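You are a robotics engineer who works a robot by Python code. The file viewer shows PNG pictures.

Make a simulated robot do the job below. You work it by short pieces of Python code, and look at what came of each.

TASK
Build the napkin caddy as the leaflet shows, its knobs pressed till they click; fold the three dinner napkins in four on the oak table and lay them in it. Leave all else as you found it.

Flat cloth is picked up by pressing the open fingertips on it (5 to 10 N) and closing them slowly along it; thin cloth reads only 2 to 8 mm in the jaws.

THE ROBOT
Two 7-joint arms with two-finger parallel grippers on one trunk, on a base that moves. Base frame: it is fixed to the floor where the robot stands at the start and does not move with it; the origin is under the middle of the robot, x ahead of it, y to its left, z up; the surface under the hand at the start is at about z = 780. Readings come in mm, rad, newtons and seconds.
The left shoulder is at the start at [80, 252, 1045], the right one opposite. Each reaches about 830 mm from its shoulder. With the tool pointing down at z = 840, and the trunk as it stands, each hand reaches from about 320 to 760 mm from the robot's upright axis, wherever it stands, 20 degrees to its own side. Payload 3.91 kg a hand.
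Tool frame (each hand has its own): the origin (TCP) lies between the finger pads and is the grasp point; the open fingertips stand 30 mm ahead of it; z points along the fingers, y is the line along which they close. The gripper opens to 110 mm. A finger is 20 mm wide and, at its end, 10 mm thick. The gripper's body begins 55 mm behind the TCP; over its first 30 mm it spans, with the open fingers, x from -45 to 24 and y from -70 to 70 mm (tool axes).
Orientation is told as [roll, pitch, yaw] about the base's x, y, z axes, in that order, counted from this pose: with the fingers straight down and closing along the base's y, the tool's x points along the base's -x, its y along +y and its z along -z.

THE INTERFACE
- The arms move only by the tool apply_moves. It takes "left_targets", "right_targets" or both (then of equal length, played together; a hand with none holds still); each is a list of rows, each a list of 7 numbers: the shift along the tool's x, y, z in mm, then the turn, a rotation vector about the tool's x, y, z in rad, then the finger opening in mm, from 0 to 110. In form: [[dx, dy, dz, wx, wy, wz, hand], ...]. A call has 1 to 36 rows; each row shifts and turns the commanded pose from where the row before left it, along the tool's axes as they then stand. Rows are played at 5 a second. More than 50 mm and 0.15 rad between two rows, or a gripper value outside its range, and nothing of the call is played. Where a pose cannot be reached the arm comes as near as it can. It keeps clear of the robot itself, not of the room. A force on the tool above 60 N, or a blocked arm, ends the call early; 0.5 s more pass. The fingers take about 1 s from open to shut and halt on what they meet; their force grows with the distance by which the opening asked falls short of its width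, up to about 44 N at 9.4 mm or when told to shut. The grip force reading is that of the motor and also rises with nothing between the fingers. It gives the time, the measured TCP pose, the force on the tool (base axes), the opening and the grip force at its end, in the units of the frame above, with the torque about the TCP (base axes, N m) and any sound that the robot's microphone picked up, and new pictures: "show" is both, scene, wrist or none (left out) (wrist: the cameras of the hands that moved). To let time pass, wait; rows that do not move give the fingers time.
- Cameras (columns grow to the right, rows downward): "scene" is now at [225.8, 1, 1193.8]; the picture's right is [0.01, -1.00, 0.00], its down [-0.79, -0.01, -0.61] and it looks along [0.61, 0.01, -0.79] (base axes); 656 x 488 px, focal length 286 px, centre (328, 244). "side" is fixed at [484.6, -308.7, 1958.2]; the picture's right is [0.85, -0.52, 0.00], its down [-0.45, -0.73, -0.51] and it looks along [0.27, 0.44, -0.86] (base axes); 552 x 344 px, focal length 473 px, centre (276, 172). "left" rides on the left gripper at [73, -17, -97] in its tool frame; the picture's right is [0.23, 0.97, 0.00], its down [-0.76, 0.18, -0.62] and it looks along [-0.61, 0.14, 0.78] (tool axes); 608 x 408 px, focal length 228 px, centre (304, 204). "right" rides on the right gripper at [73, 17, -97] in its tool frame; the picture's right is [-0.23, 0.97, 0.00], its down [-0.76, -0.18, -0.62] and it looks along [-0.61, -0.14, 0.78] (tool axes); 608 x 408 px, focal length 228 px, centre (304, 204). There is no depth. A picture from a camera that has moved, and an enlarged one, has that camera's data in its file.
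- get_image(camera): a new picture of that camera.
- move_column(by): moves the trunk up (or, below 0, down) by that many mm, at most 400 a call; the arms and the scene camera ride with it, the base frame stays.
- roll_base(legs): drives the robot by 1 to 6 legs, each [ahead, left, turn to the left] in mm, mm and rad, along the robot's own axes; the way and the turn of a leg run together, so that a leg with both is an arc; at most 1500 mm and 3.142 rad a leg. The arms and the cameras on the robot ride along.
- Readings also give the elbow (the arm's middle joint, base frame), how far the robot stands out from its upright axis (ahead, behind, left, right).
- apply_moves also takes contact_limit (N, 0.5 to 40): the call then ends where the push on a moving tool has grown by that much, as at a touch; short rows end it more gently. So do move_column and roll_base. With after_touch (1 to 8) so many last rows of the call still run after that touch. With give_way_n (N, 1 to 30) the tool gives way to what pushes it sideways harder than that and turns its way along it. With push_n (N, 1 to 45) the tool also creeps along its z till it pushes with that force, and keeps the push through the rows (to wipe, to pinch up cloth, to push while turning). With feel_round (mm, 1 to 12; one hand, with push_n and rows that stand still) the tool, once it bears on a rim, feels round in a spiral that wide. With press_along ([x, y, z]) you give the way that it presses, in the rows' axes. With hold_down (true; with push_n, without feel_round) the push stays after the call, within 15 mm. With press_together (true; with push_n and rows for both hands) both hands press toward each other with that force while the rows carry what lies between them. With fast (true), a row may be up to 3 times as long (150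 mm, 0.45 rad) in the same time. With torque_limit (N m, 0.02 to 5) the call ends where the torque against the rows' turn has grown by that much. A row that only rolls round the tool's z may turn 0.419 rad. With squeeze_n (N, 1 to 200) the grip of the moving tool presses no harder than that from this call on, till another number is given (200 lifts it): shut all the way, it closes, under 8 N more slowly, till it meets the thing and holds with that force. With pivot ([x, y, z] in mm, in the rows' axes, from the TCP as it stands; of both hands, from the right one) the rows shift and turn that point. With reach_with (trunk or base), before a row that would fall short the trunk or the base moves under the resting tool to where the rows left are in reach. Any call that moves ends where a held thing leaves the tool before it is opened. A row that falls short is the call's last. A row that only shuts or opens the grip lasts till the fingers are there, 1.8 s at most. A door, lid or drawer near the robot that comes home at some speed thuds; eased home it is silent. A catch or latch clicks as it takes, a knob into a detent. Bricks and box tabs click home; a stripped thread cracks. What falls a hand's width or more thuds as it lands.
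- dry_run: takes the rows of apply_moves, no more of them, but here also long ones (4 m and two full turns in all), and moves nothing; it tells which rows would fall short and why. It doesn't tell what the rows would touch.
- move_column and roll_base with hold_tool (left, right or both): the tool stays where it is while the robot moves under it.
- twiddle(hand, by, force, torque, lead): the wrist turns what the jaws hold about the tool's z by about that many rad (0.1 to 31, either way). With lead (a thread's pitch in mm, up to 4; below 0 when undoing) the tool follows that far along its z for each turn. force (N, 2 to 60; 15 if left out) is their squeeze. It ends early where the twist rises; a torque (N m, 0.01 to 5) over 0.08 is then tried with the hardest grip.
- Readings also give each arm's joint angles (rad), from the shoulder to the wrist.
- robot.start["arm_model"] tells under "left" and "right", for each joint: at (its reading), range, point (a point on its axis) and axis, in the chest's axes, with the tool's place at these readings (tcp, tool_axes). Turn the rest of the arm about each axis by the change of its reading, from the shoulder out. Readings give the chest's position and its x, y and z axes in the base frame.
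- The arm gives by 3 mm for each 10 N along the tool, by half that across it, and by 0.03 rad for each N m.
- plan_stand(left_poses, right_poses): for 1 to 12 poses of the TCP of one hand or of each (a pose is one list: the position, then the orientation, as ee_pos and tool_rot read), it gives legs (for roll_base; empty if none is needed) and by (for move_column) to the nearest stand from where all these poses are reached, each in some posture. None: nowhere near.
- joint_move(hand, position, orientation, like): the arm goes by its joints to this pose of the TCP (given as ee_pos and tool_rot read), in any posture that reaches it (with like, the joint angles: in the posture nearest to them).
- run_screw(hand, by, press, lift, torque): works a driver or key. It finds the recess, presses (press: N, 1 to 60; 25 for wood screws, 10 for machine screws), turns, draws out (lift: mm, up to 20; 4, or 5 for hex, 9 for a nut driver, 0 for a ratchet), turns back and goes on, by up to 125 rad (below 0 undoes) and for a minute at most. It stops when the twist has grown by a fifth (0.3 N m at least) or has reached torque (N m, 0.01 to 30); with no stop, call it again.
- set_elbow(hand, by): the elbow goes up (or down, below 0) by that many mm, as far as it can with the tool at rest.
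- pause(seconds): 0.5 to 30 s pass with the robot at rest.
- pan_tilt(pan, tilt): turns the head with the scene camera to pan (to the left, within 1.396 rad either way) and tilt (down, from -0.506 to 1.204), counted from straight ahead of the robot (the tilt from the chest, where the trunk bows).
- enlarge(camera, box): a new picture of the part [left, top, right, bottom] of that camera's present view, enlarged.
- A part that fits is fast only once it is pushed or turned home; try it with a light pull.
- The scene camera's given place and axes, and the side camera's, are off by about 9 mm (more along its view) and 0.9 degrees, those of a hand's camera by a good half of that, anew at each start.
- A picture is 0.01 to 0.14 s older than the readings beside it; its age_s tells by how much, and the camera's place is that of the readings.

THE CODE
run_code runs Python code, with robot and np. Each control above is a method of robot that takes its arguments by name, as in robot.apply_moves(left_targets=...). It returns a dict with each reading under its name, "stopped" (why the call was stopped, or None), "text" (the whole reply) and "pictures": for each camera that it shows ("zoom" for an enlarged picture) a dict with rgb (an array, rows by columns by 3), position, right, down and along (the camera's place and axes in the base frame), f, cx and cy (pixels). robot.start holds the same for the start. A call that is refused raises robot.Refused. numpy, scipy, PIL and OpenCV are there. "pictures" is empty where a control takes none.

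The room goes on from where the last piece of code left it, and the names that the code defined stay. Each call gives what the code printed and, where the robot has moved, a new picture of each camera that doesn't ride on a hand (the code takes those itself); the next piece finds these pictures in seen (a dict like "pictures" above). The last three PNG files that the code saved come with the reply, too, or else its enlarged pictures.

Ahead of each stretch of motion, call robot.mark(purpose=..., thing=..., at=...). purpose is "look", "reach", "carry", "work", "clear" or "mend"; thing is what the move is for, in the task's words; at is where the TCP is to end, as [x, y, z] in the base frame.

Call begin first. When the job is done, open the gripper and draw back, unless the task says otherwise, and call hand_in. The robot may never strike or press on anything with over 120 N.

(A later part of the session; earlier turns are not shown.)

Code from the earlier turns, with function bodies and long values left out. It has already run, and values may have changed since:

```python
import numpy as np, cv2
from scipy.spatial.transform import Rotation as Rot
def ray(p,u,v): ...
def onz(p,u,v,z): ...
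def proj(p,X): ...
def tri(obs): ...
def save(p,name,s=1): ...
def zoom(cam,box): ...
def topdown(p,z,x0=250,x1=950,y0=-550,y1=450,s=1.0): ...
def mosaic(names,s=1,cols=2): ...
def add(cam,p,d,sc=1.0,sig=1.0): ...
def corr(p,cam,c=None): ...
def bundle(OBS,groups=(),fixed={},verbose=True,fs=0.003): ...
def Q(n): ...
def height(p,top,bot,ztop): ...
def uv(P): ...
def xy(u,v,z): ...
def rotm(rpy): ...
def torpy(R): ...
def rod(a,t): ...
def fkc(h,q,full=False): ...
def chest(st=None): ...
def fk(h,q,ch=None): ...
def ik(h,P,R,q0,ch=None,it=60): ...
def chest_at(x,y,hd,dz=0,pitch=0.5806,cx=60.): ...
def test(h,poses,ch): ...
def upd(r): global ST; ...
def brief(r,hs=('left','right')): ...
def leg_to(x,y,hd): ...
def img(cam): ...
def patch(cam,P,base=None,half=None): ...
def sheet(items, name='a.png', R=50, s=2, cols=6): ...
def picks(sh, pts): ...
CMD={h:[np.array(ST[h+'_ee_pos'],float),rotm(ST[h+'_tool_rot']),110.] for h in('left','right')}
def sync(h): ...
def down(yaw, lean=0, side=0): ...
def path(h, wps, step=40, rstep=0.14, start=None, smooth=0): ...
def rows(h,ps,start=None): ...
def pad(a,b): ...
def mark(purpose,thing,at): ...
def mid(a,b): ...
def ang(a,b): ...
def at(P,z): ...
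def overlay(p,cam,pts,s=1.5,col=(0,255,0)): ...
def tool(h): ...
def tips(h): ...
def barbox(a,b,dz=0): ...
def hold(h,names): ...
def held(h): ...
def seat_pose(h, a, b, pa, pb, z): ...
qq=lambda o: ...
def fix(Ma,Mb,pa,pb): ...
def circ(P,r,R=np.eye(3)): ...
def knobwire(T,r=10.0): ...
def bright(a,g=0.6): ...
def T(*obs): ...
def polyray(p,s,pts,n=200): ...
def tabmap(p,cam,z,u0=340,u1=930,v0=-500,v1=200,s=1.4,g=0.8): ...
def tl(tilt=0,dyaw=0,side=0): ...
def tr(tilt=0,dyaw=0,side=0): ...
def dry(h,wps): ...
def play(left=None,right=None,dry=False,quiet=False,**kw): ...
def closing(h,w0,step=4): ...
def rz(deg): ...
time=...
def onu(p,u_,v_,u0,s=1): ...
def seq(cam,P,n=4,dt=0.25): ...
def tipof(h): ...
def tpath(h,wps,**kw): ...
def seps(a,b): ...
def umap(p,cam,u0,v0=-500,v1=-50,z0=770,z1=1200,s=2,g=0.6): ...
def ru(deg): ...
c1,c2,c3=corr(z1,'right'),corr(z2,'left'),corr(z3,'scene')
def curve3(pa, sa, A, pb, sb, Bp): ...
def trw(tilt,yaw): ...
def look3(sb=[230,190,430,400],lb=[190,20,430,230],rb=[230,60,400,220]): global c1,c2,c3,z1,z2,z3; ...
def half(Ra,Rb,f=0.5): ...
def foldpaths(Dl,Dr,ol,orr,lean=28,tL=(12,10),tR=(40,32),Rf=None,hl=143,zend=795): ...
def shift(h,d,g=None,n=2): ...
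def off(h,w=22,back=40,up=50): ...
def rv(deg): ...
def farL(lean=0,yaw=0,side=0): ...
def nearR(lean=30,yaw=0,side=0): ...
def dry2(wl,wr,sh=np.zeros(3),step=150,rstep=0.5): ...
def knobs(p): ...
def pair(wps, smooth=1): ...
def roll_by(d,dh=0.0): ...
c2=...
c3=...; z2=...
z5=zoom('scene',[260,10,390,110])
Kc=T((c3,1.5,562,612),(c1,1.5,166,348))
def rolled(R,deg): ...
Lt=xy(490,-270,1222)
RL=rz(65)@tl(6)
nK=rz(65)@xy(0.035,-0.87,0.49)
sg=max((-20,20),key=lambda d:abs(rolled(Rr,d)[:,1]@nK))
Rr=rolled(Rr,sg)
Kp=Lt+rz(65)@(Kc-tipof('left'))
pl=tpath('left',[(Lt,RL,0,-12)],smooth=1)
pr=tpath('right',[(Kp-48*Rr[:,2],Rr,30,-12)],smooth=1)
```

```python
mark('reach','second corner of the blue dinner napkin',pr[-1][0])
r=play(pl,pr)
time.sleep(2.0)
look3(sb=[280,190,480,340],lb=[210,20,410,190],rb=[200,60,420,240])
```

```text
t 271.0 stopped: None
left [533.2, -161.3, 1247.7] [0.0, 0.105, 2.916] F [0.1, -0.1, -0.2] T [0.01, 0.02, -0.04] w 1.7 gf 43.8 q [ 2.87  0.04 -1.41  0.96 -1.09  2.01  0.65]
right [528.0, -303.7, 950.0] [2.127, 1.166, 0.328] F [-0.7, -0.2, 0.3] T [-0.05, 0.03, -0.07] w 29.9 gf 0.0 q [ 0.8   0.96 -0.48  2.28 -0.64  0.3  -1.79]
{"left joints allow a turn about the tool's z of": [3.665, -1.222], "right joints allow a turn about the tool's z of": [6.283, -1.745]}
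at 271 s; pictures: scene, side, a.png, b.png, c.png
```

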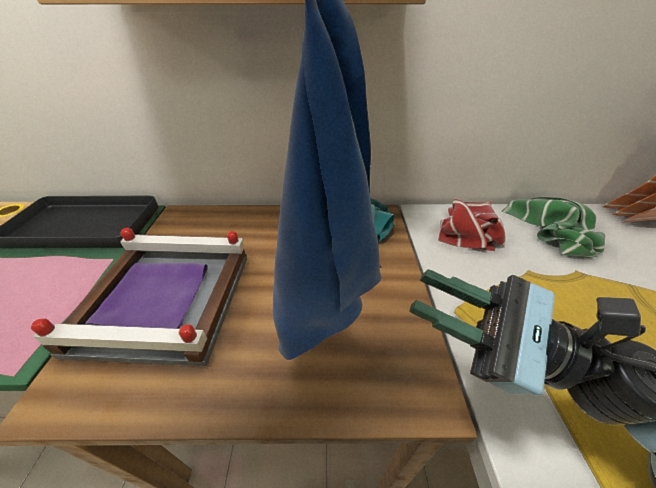

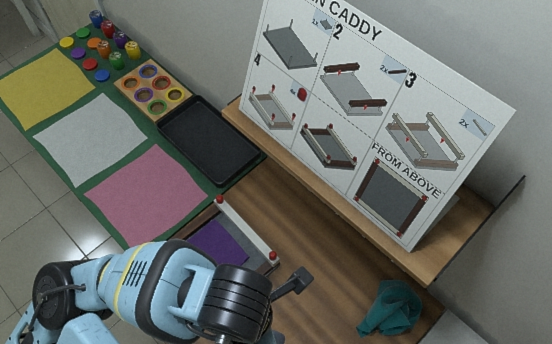

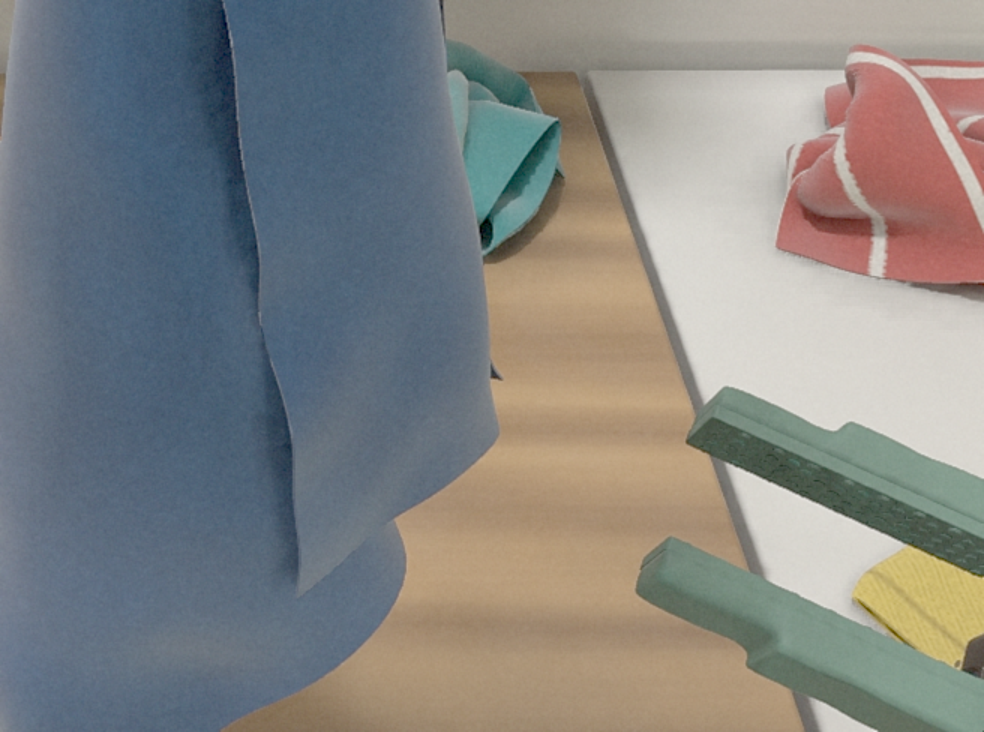

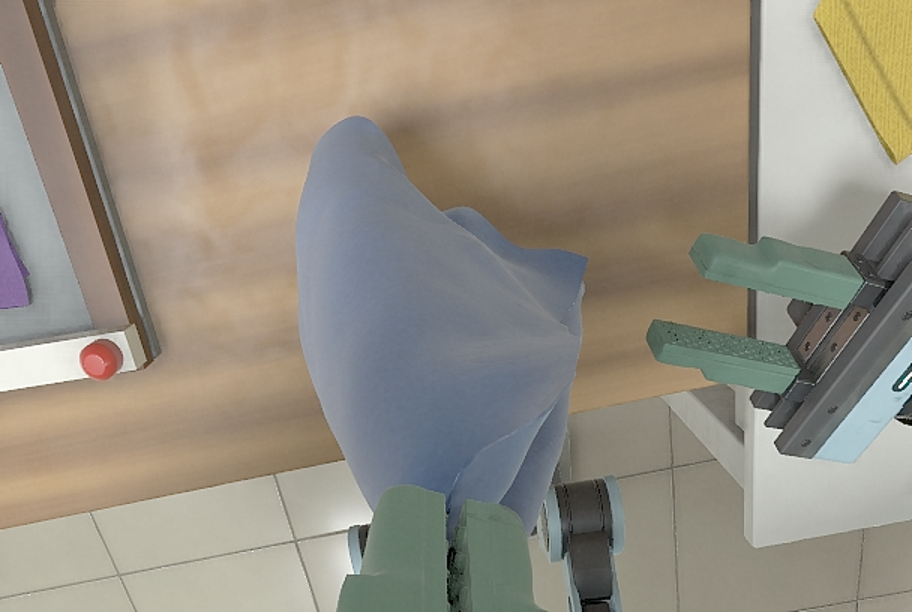

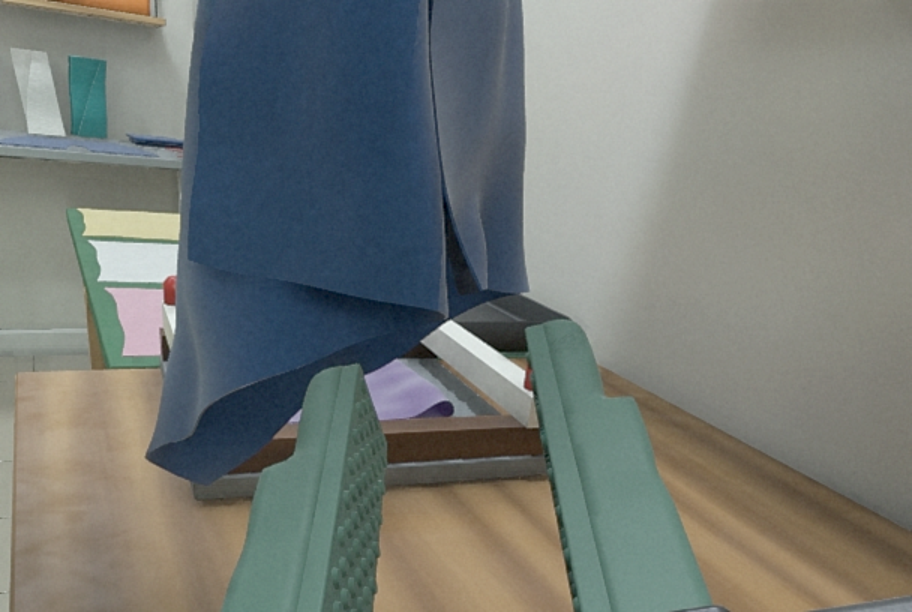

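```python
look3(sb=[330,220,450,310],lb=[290,60,400,134],rb=[270,100,370,167])
print(uv(tipof('right')))
```

```text
[ 464.348 -381.547  956.719]
at 271 s; pictures: a.png, b.png, c.png
```

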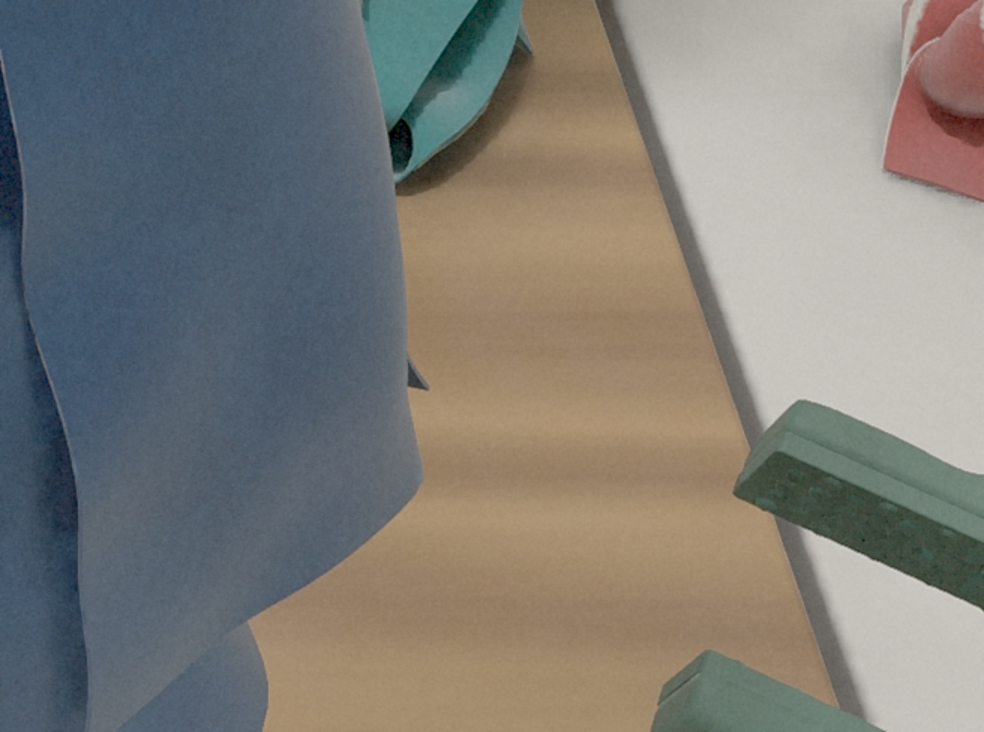

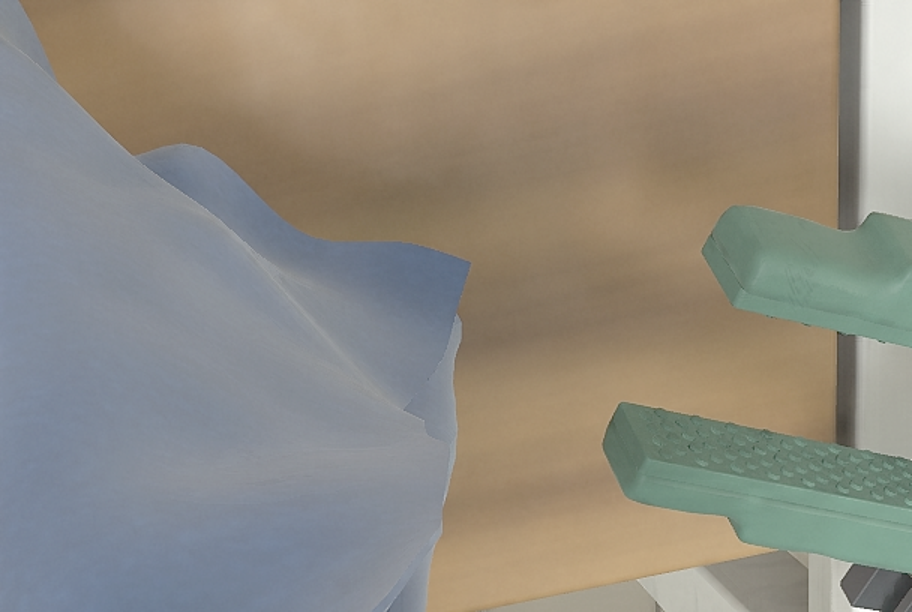

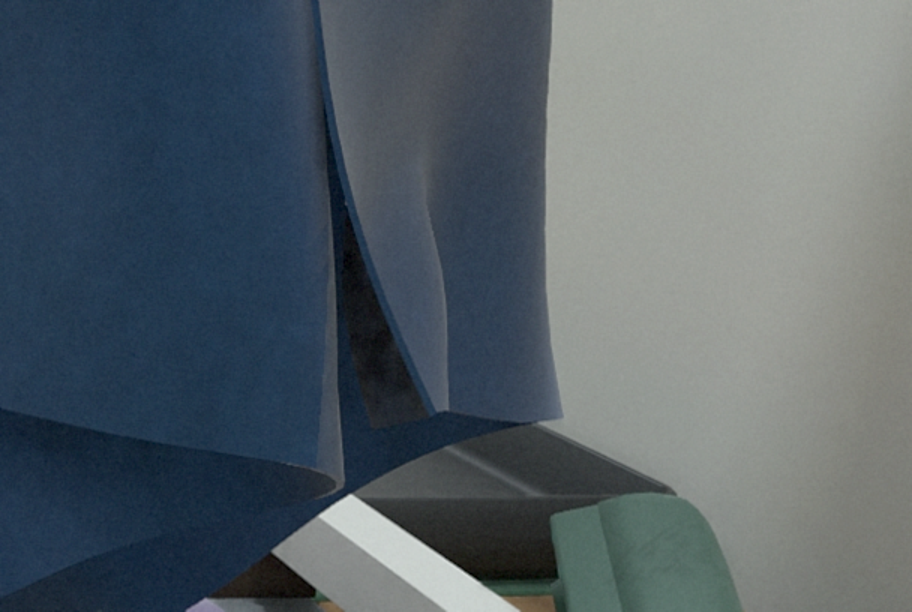

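```python
Pr,Rr_=tool('right'); inT=lambda X:(Rr_.T@(X-Pr)-[0,0,30]).round(1)
K=T((c3,1.5,429,390),(c2,1.5,470,262),(c1,1.5,433,415)); K2=T((c3,1.5,429,390),(c2,1.5,470,262)); K3=T((c3,1.5,429,390),(c1,1.5,433,415))
F=T((c3,1.5,423,480),(c2,1.5,460,320),(c1,1.5,338,485))
print('tip',inT(K),inT(K2),inT(K3),'fold',inT(F))
f1=T((c3,1.5,733,493),(c2,1.5,701,250)); f2=T((c3,1.5,778,447),(c2,1.5,735,305)); print('far finger inner tip edge',inT(f1),inT(f2))
Eu=curve3(c1,1.5,[(405,350),(375,280),(348,205),(330,120),(318,10)],c2,1.5,[(470,262),(455,325),(435,370),(408,410)]); print([inT(x) for x in Eu])
print(uv(Rr_[:,0]),uv(Rr_[:,1]),uv(Rr_[:,2]))
```

```text
[ 494.3 -342.6  963.3] [2.6 2.1 2.4]
[ 492.8 -341.9  963.4] [1.9 1.9]
[ 496.4 -341.   962.1] [1.8 1.8]
[ 484.4 -341.2  956.1] [3.3 2.6 4.1]
tip [-7.2 11.2 47.8] [-6.5  9.7 47.8] [-9.2 11.9 49.8] fold [-10.   -0.1  43.7]
[ 484.2 -387.5  950.5] [1.9 1.9]
[ 476.7 -388.3  968.4] [1.9 1.9]
far finger inner tip edge [-13.   18.    0.8] [ 6.5 18.1  0.9]
(405, 350) [ 493. -343.  970.] 0.0
(375, 280) [ 490. -340.  975.] 0.0
(348, 205) [ 488. -338.  981.] 0.0
(330, 120) [ 486. -336.  988.] 0.0
(318, 10) [ 486. -333.  996.] 0.0
[array([-1. , 12.3, 48.7]), array([ 5.1, 10.9, 50.9]), array([11.3,  9.9, 53.2]), array([18. ,  9.8, 56. ]), array([26. , 10.7, 60. ])]
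[-0.391 -0.046  0.919] [ 0.836 -0.434  0.334] [0.384 0.9   0.208]
at 271 s; pictures: none, as the robot has not moved
```

```python
P,R,_=CMD['right']; off0=Pr-P
g=lambda x,y,z:P+off0+R@np.array([x,y,z])
pr=path('right',[(g(-3,16.5,32),None,22,-2),(g(-3,16.5,52),None,22,-2),(g(-2,15,68),None,22,-2)])
mark('reach','second corner of the blue dinner napkin',pr[-1][0])
r=play(None,pr)
look3(sb=[320,210,440,300],lb=[290,60,400,134],rb=[250,110,390,204])
```

```text
t 273.5 stopped: None
right [554.5, -241.6, 966.9] [2.135, 1.168, 0.339] F [0.0, 0.1, 0.1] T [-0.01, 0.01, 0.0] w 22.1 gf 0.0 q [ 1.18  0.87 -0.81  2.18 -0.75  0.16 -1.65]
{"right joints allow a turn about the tool's z of": [6.283, -1.92]}
at 274 s; pictures: scene, side, a.png, b.png, c.png
```

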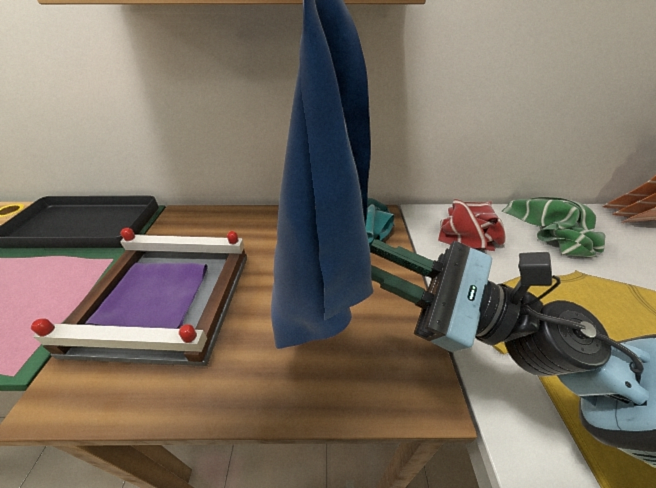

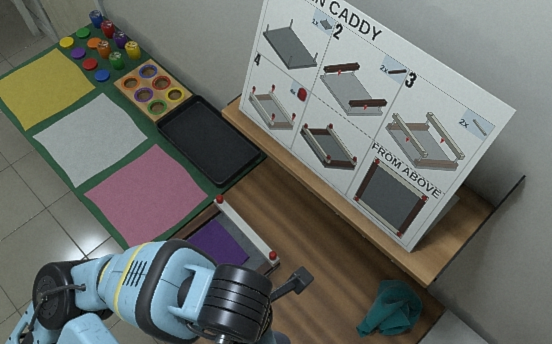

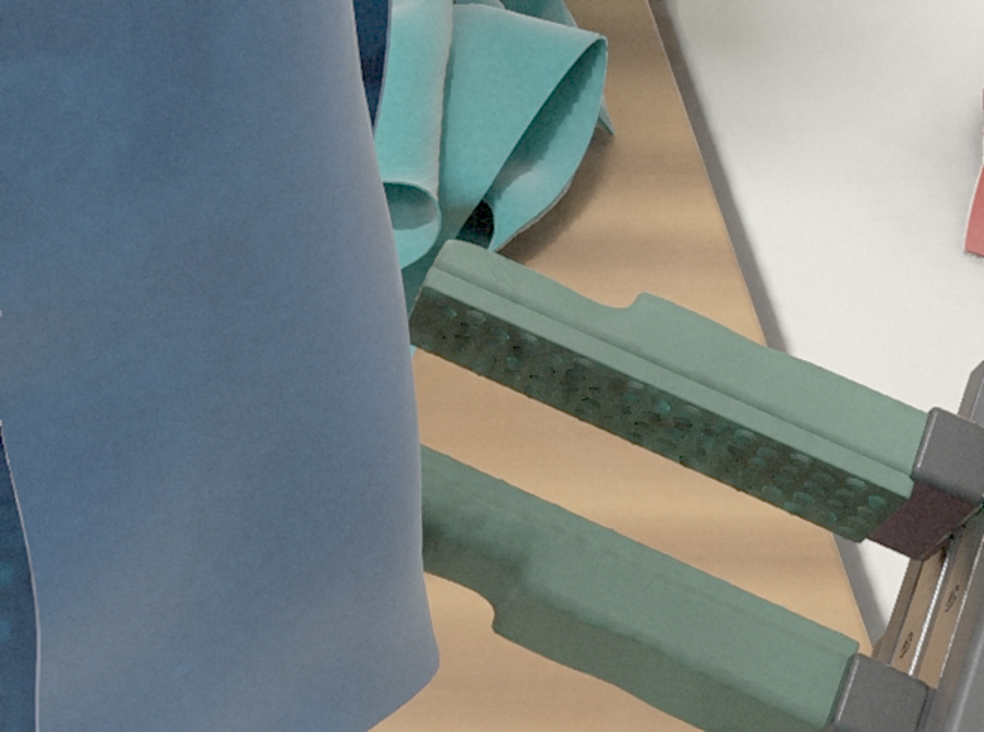

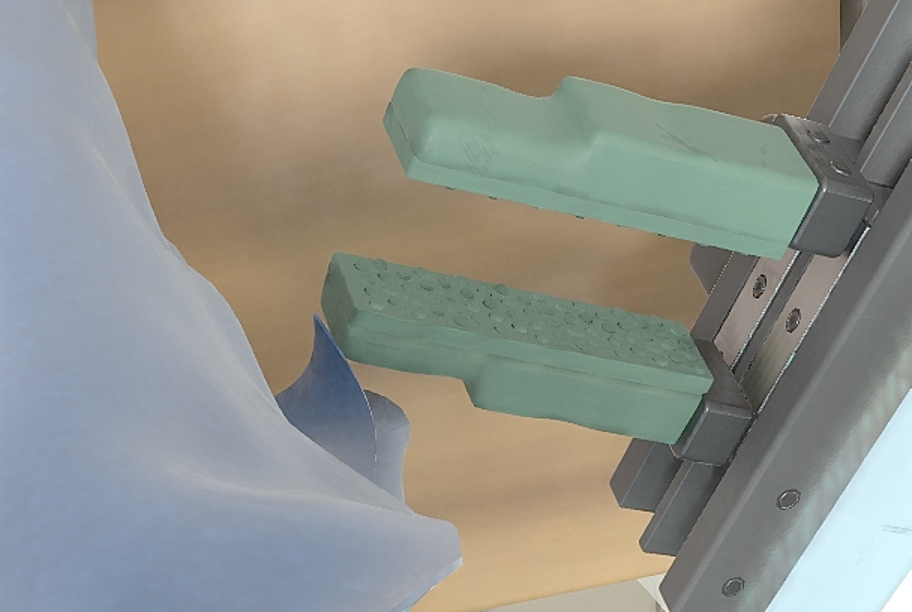

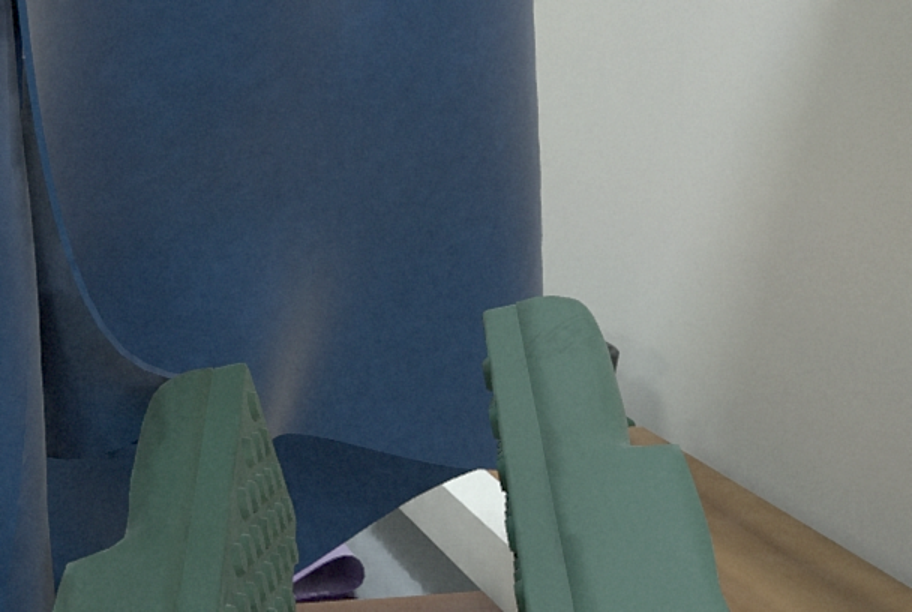

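```python
pr=path('right',[(g(-3,15,52),None,26,-2),(g(-3,12,38),None,26,-2)])
mark('mend','second corner of the blue dinner napkin',pr[-1][0])
r=play(None,pr)
time.sleep(2.3)
look3(sb=[320,210,440,300],lb=[290,60,400,134],rb=[250,110,390,204])
```

```text
t 274.8 stopped: None
right [546.7, -270.3, 958.2] [2.131, 1.166, 0.337] F [-0.3, 0.0, 0.2] T [-0.02, 0.02, -0.04] w 25.8 gf 0.1 q [ 1.01  0.9  -0.66  2.21 -0.72  0.24 -1.7 ]
{"right joints allow a turn about the tool's z of": [6.283, -1.745]}
at 276 s; pictures: scene, side, a.png, b.png, c.png
```

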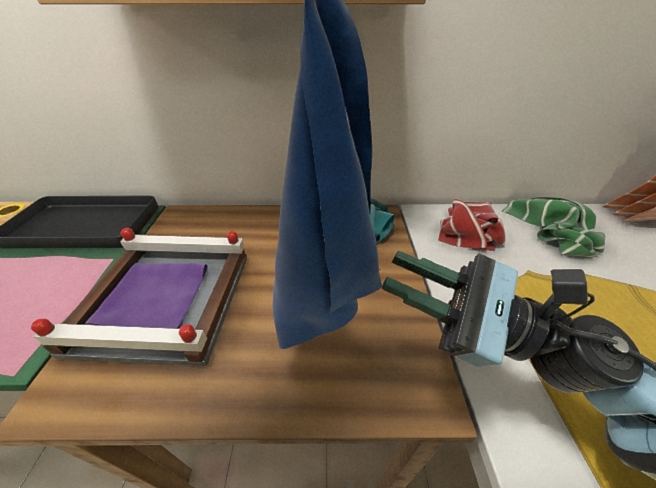

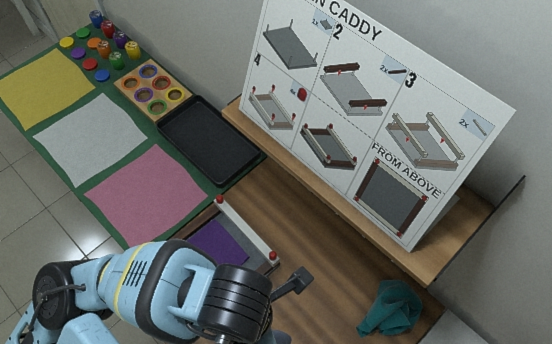

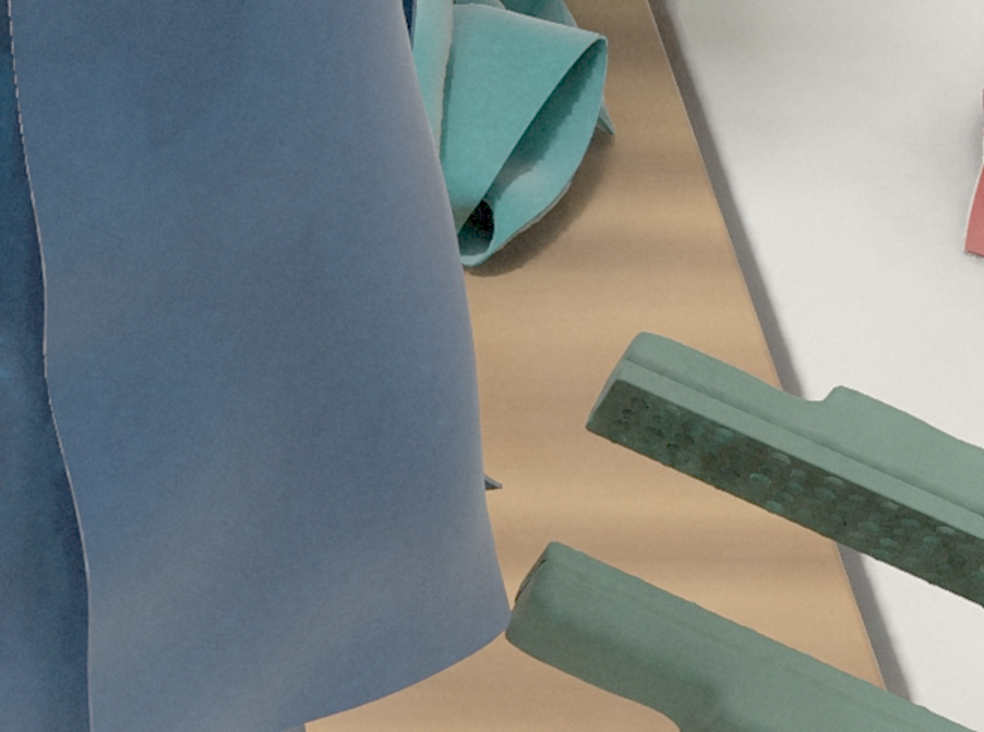

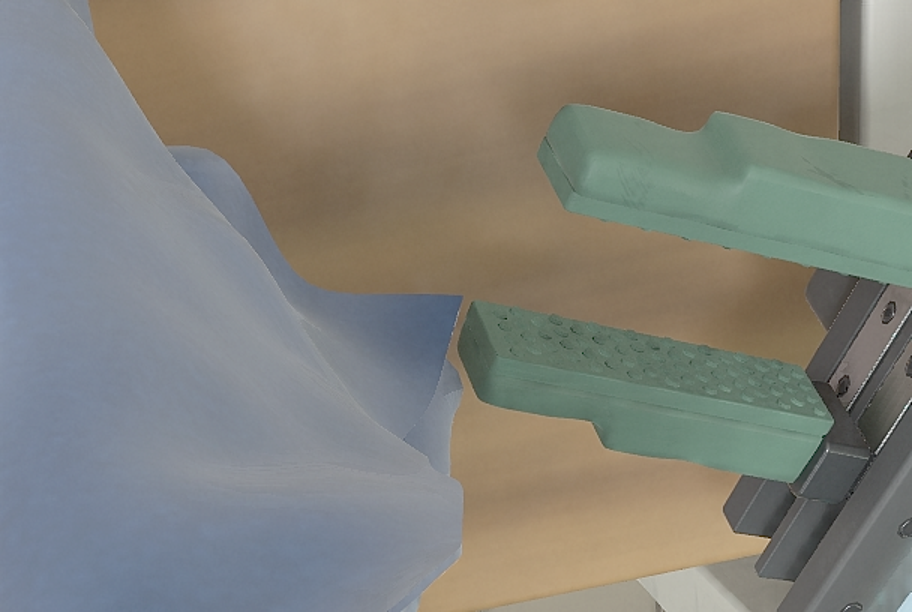

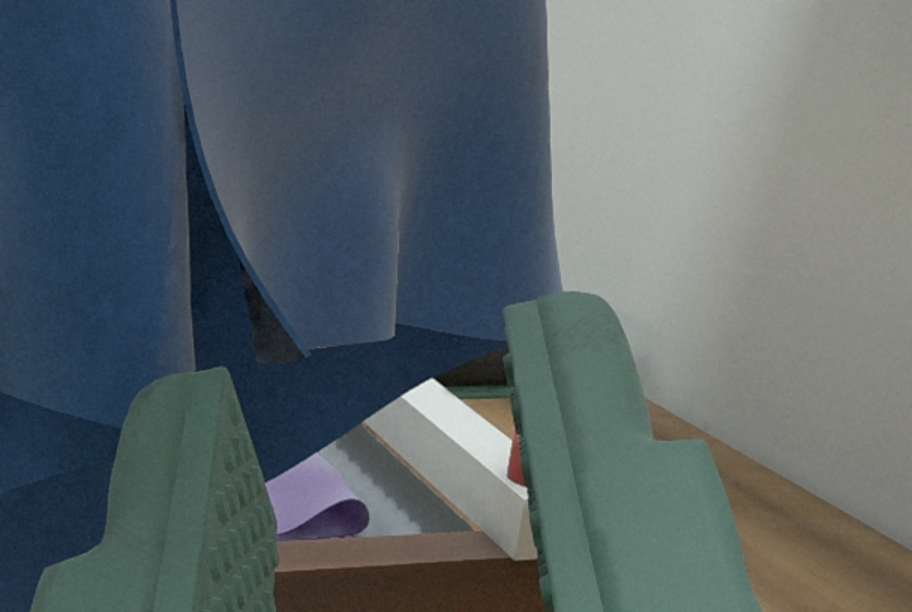

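```python
Pr,Rr_=tool('right')
def m3(a,b,c,name):
    o=[(c3,1.5,*a) if a else None,(c2,1.5,*b) if b else None,(c1,1.5,*c) if c else None]; out=[]
    for i,j in((0,1),(0,2),(1,2)):
        if o[i] and o[j]:
            X,e=tri([(p,(u+.5)/s,(v+.5)/s) for p,s,u,v in(o[i],o[j])]); out.append(('sl','sr','lr')[i+j-1]+str((tool('right')[1].T@(X-tool('right')[0])-[0,0,30]).round(1))+'e%.1f'%e[0])
    print(name,*out)
m3((501,487),(463,295),(309,355),'tip')
m3((555,542),(497,355),(226,367),'near up')
m3((620,368),(565,210),(503,307),'far up')
m3((586,428),(538,155),None,'far low')
m3((508,625),(462,385),(192,425),'fold')
Eu=curve3(c1,1.5,[(280,320),(245,270),(215,200),(195,130),(178,40)],c2,1.5,[(463,295),(448,355),(432,400),(404,440)]); print([inT(x) for x in Eu])
```

```text
tip sl[ 0.5 -6.  11.1]e2.0 sr[-3.2 -3.6 13.2]e1.7 lr[ 0.7 -3.2  9.4]e1.9
near up sl[  5.8 -13.1   1.9]e1.6 sr[  2.6 -10.8   3.6]e1.7 lr[  5.9 -10.3   0.8]e2.0
far up sl[ 8.2 15.6  2.7]e1.6 sr[ 2.8 18.7  3.9]e1.0 lr[ 6.3 17.6  0.1]e2.2
far low sl[-12.5  15.1   1.8]e2.1
fold sl[ -2.1 -24.2   2.5]e2.1 sr[ -5.8 -19.4   5.7]e4.4 lr[  0.3 -17.9   2.5]e4.0
(280, 320) [ 488. -341.  969.] 0.1
(245, 270) [ 485. -339.  974.] 0.0
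(215, 200) [ 482. -336.  980.] 0.0
(195, 130) [ 480. -334.  987.] 0.0
(178, 40) [ 479. -331.  995.] 0.0
[array([ 3.9, -3.7, 10.9]), array([ 9.4, -6. , 12.8]), array([16.4, -7.4, 15.4]), array([23. , -7.7, 18.3]), array([30.9, -7.4, 22. ])]
at 276 s; pictures: none, as the robot has not moved
```

```python
pr=path('right',[(g(-2,11.5,52),None,26,-2),(g(0,11,68),None,26,-2)])
mark('reach','second corner of the blue dinner napkin',pr[-1][0])
r=play(None,pr)
look3(sb=[320,210,440,300],lb=[290,60,400,134],rb=[250,110,390,204])
```

```text
t 276.8 stopped: None
right [550.8, -241.6, 967.2] [2.135, 1.168, 0.341] F [-0.4, -0.4, 0.0] T [-0.01, 0.02, -0.05] w 25.8 gf 0.1 q [ 1.17  0.87 -0.81  2.19 -0.76  0.14 -1.64]
{"right joints allow a turn about the tool's z of": [6.283, -1.92]}
at 278 s; pictures: scene, side, a.png, b.png, c.png
```

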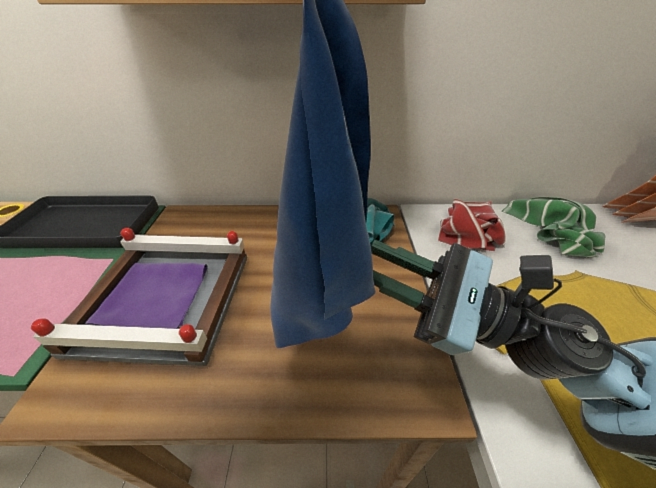

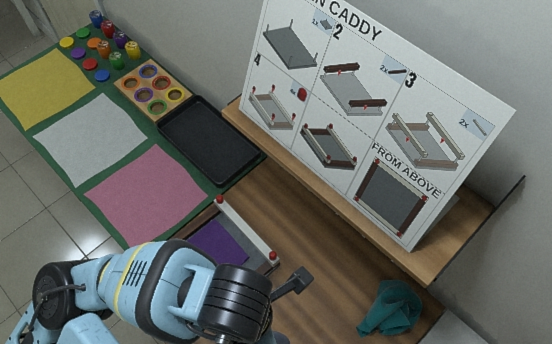

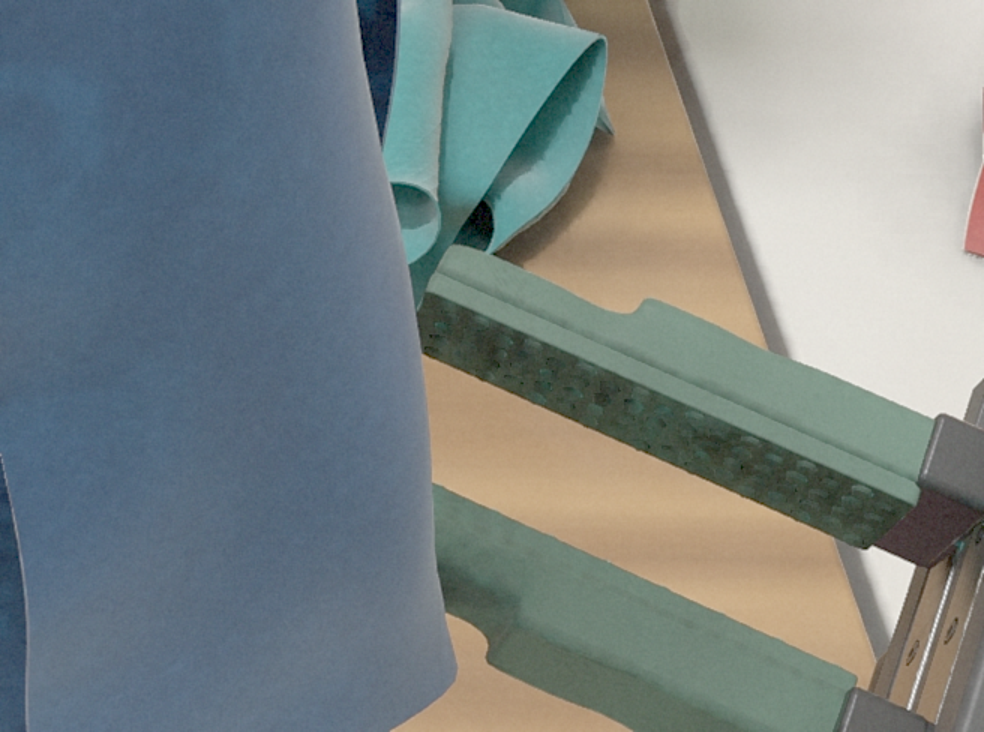

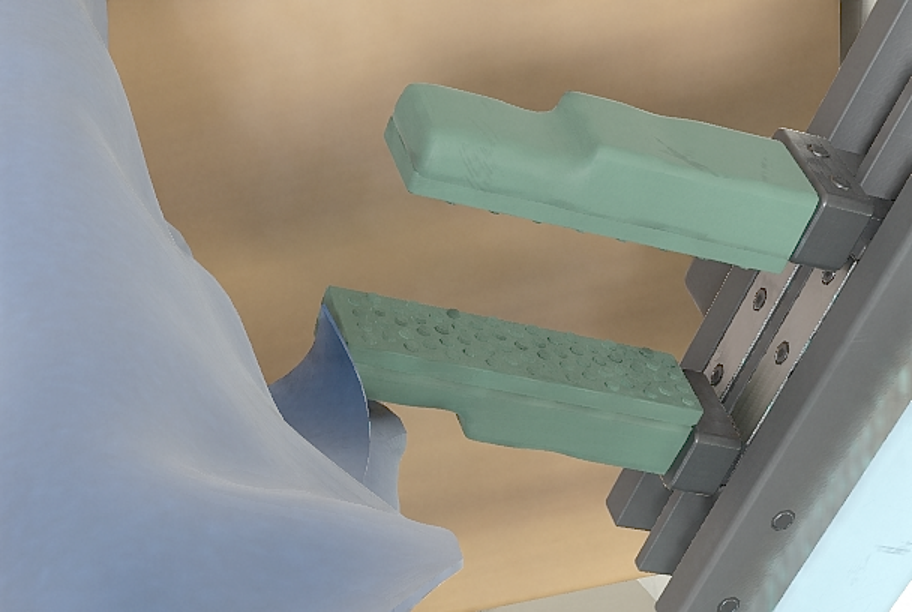

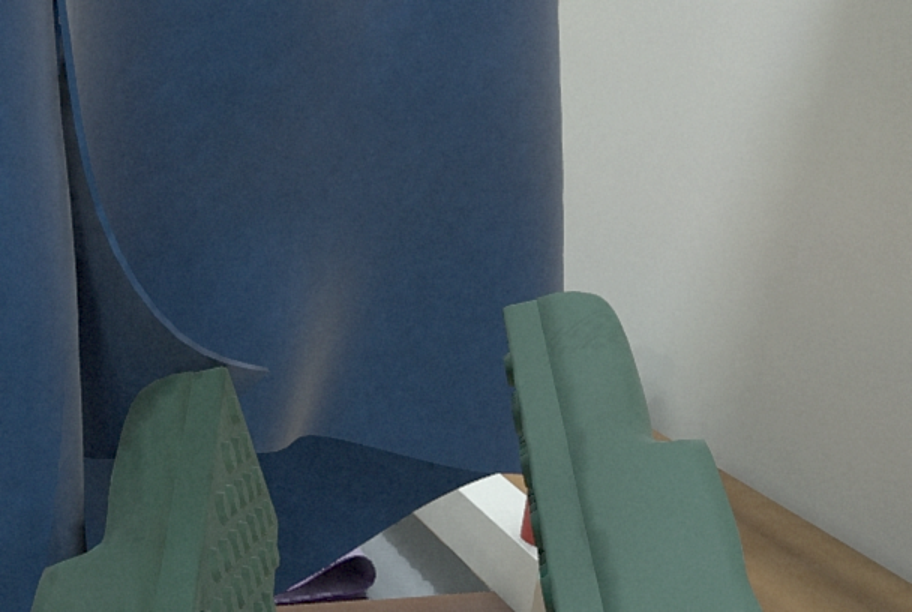

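```python
pr=path('right',[(g(-9,5,66),None,32,-2),(g(-10,0,66),None,32,-2)])
mark('mend','second corner of the blue dinner napkin',pr[-1][0])
r=play(None,pr)
time.sleep(2.3)
look3(sb=[320,210,440,300],lb=[290,60,400,134],rb=[250,110,390,204])
```

```text
t 279.3 stopped: None
right [543.7, -239.8, 953.3] [2.133, 1.168, 0.339] F [-0.1, -0.3, -0.1] T [0.01, 0.01, 0.0] w 32.0 gf 0.1 q [ 1.12  0.86 -0.8   2.2  -0.78  0.15 -1.67]
{"right joints allow a turn about the tool's z of": [6.283, -1.745]}
at 283 s; pictures: scene, side, a.png, b.png, c.png
```

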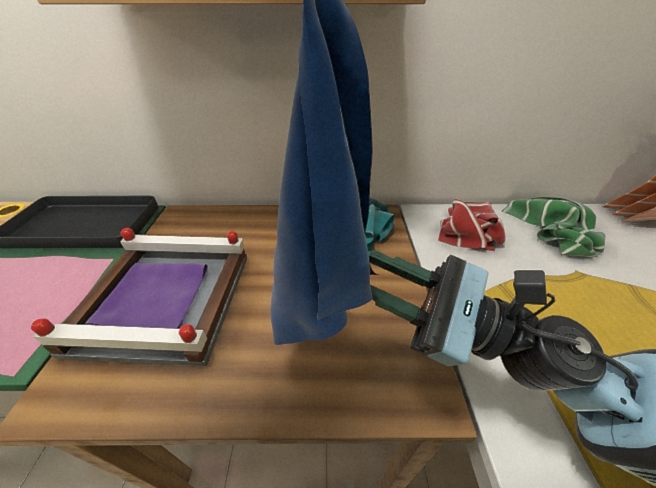

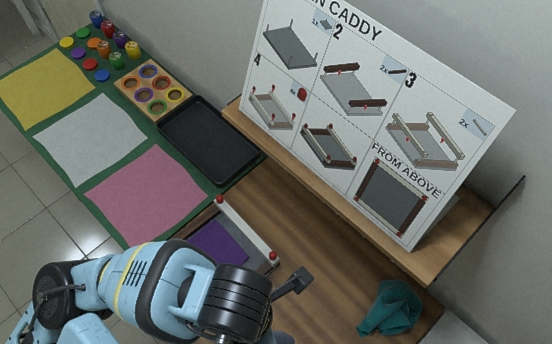

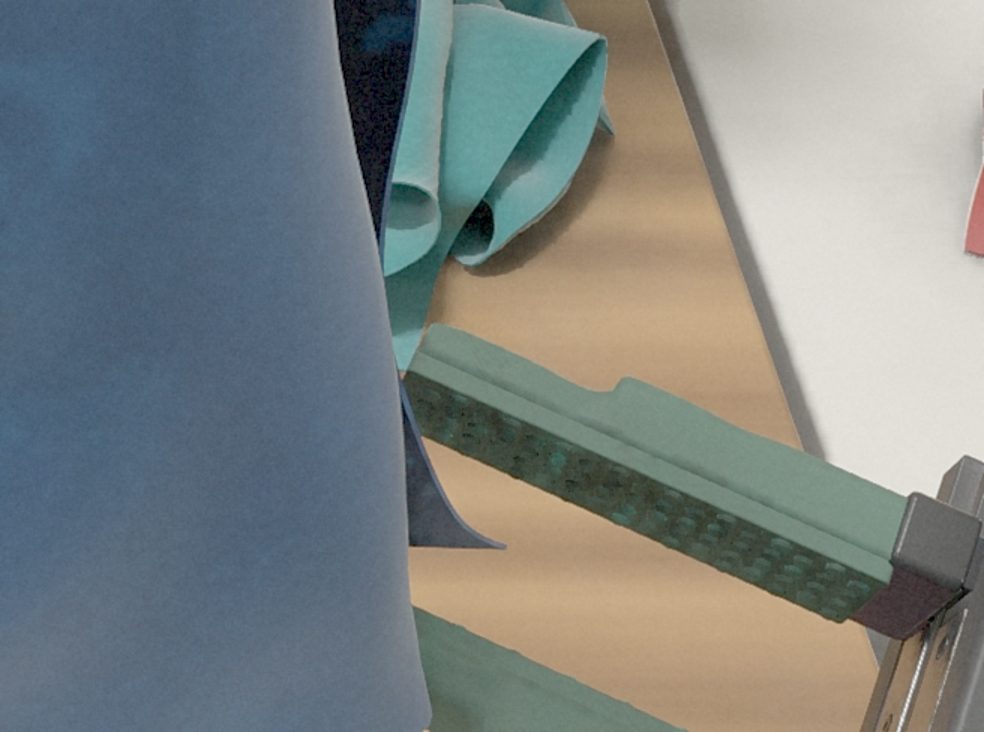

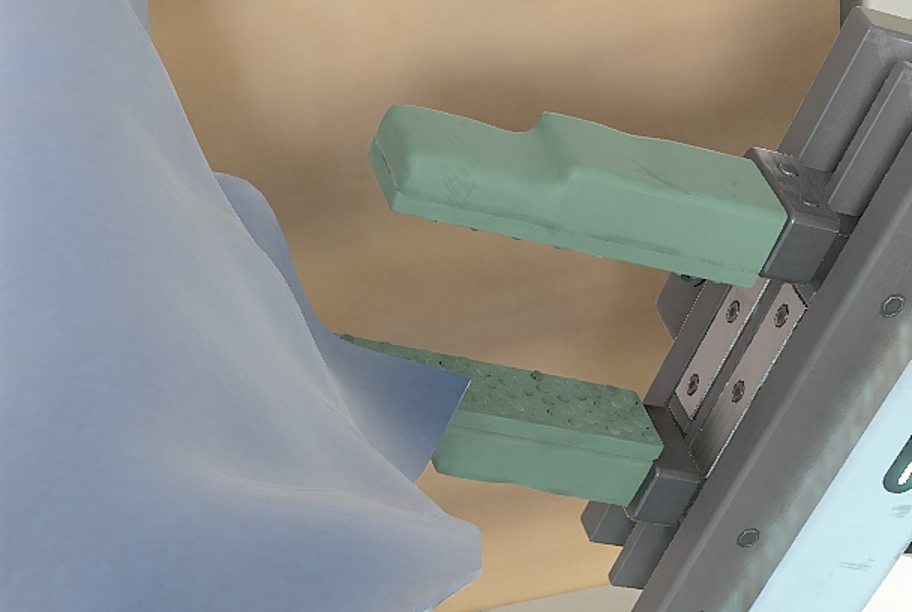

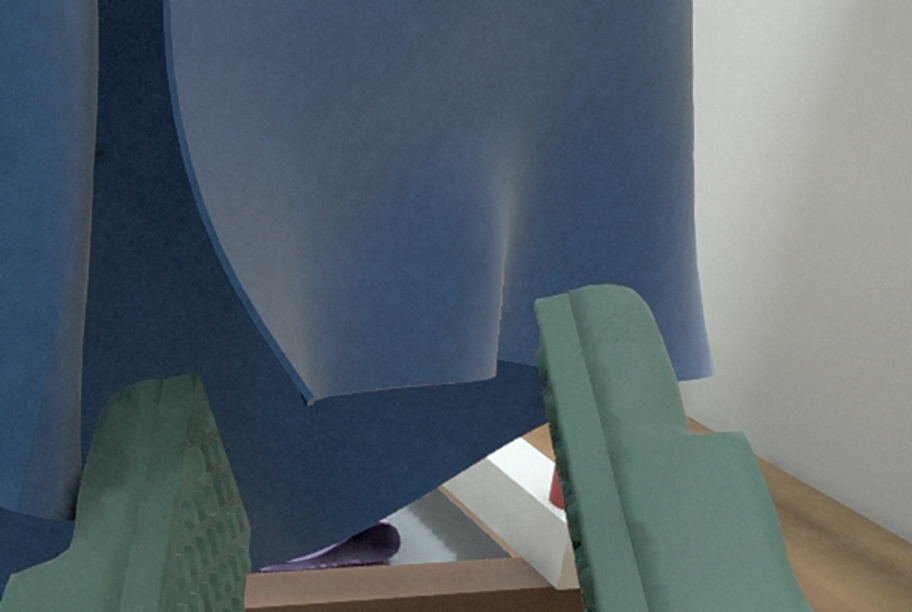

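```python
Pr,Rr_=tool('right')
m3((506,547),(471,379),(311,403),'tip')
m3((412,360),(392,211),(535,301),'far up')
Eu=curve3(c1,1.5,[(280,355),(240,290),(205,215),(180,140)],c2,1.5,[(471,379),(447,430),(416,483)]); print([inT(x) for x in Eu])
El=curve3(c1,1.5,[(350,396),(400,389),(450,382),(494,377)],c2,1.5,[(471,379),(410,361),(360,347),(330,332),(300,290),(275,225),(250,185)]); print([inT(x) for x in El])
```

```text
tip sl[ 15.7  -5.7 -20.6]e2.6 sr[  8.1  -0.8 -17.9]e2.9 lr[ 14.7  -0.9 -23.2]e4.1
far up sl[ 8.8 18.2  2.8]e1.7 sr[ 2.3 21.9  4.6]e1.3 lr[ 6.5 20.5 -0. ]e2.6
(280, 355) [ 476. -342.  971.] 2.4
(240, 290) [ 475. -340.  976.] 0.3
(205, 215) [ 473. -337.  981.] 0.0
(180, 140) [ 472. -334.  987.] 0.0
[array([ 18. ,  -1. , -21.5]), array([ 22.5,  -1.1, -19.5]), array([ 28.1,  -2.4, -16.5]), array([ 33.5,  -3.1, -13.6])]
(350, 396) [ 501. -311.  956.] 0.0
(400, 389) [ 509. -308.  955.] 0.0
(450, 382) [ 514. -307.  956.] 1.6
(494, 377) [ 516. -309.  957.] 4.0
[array([-7.5,  1.4, 12.1]), array([-11. ,   6.5,  17.4]), array([-12.5,  10.6,  20.3]), array([-11.9,  13.5,  20.3])]
at 283 s; pictures: none, as the robot has not moved
```

```python
pr=path('right',[(g(6,0,65),None,32,-2),(g(6,-2,65),None,16,-1),(g(6,-3,65),None,0,-1),(None,None,0,-1)])
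mark('reach','second corner of the blue dinner napkin',pr[-1][0])
r=play(None,pr)
look3(sb=[320,200,440,290],lb=[290,60,400,134],rb=[250,110,390,204])
```

```text
t 284.2 stopped: None
right [534.9, -241.7, 967.4] [2.131, 1.167, 0.337] F [-0.1, -0.3, 0.4] T [-0.04, 0.02, 0.0] w 1.7 gf 43.9 q [ 1.17  0.9  -0.84  2.25 -0.78  0.1  -1.63]
{"right joints allow a turn about the tool's z of": [6.283, -1.92]}
at 285 s; pictures: scene, side, a.png, b.png, c.png
```

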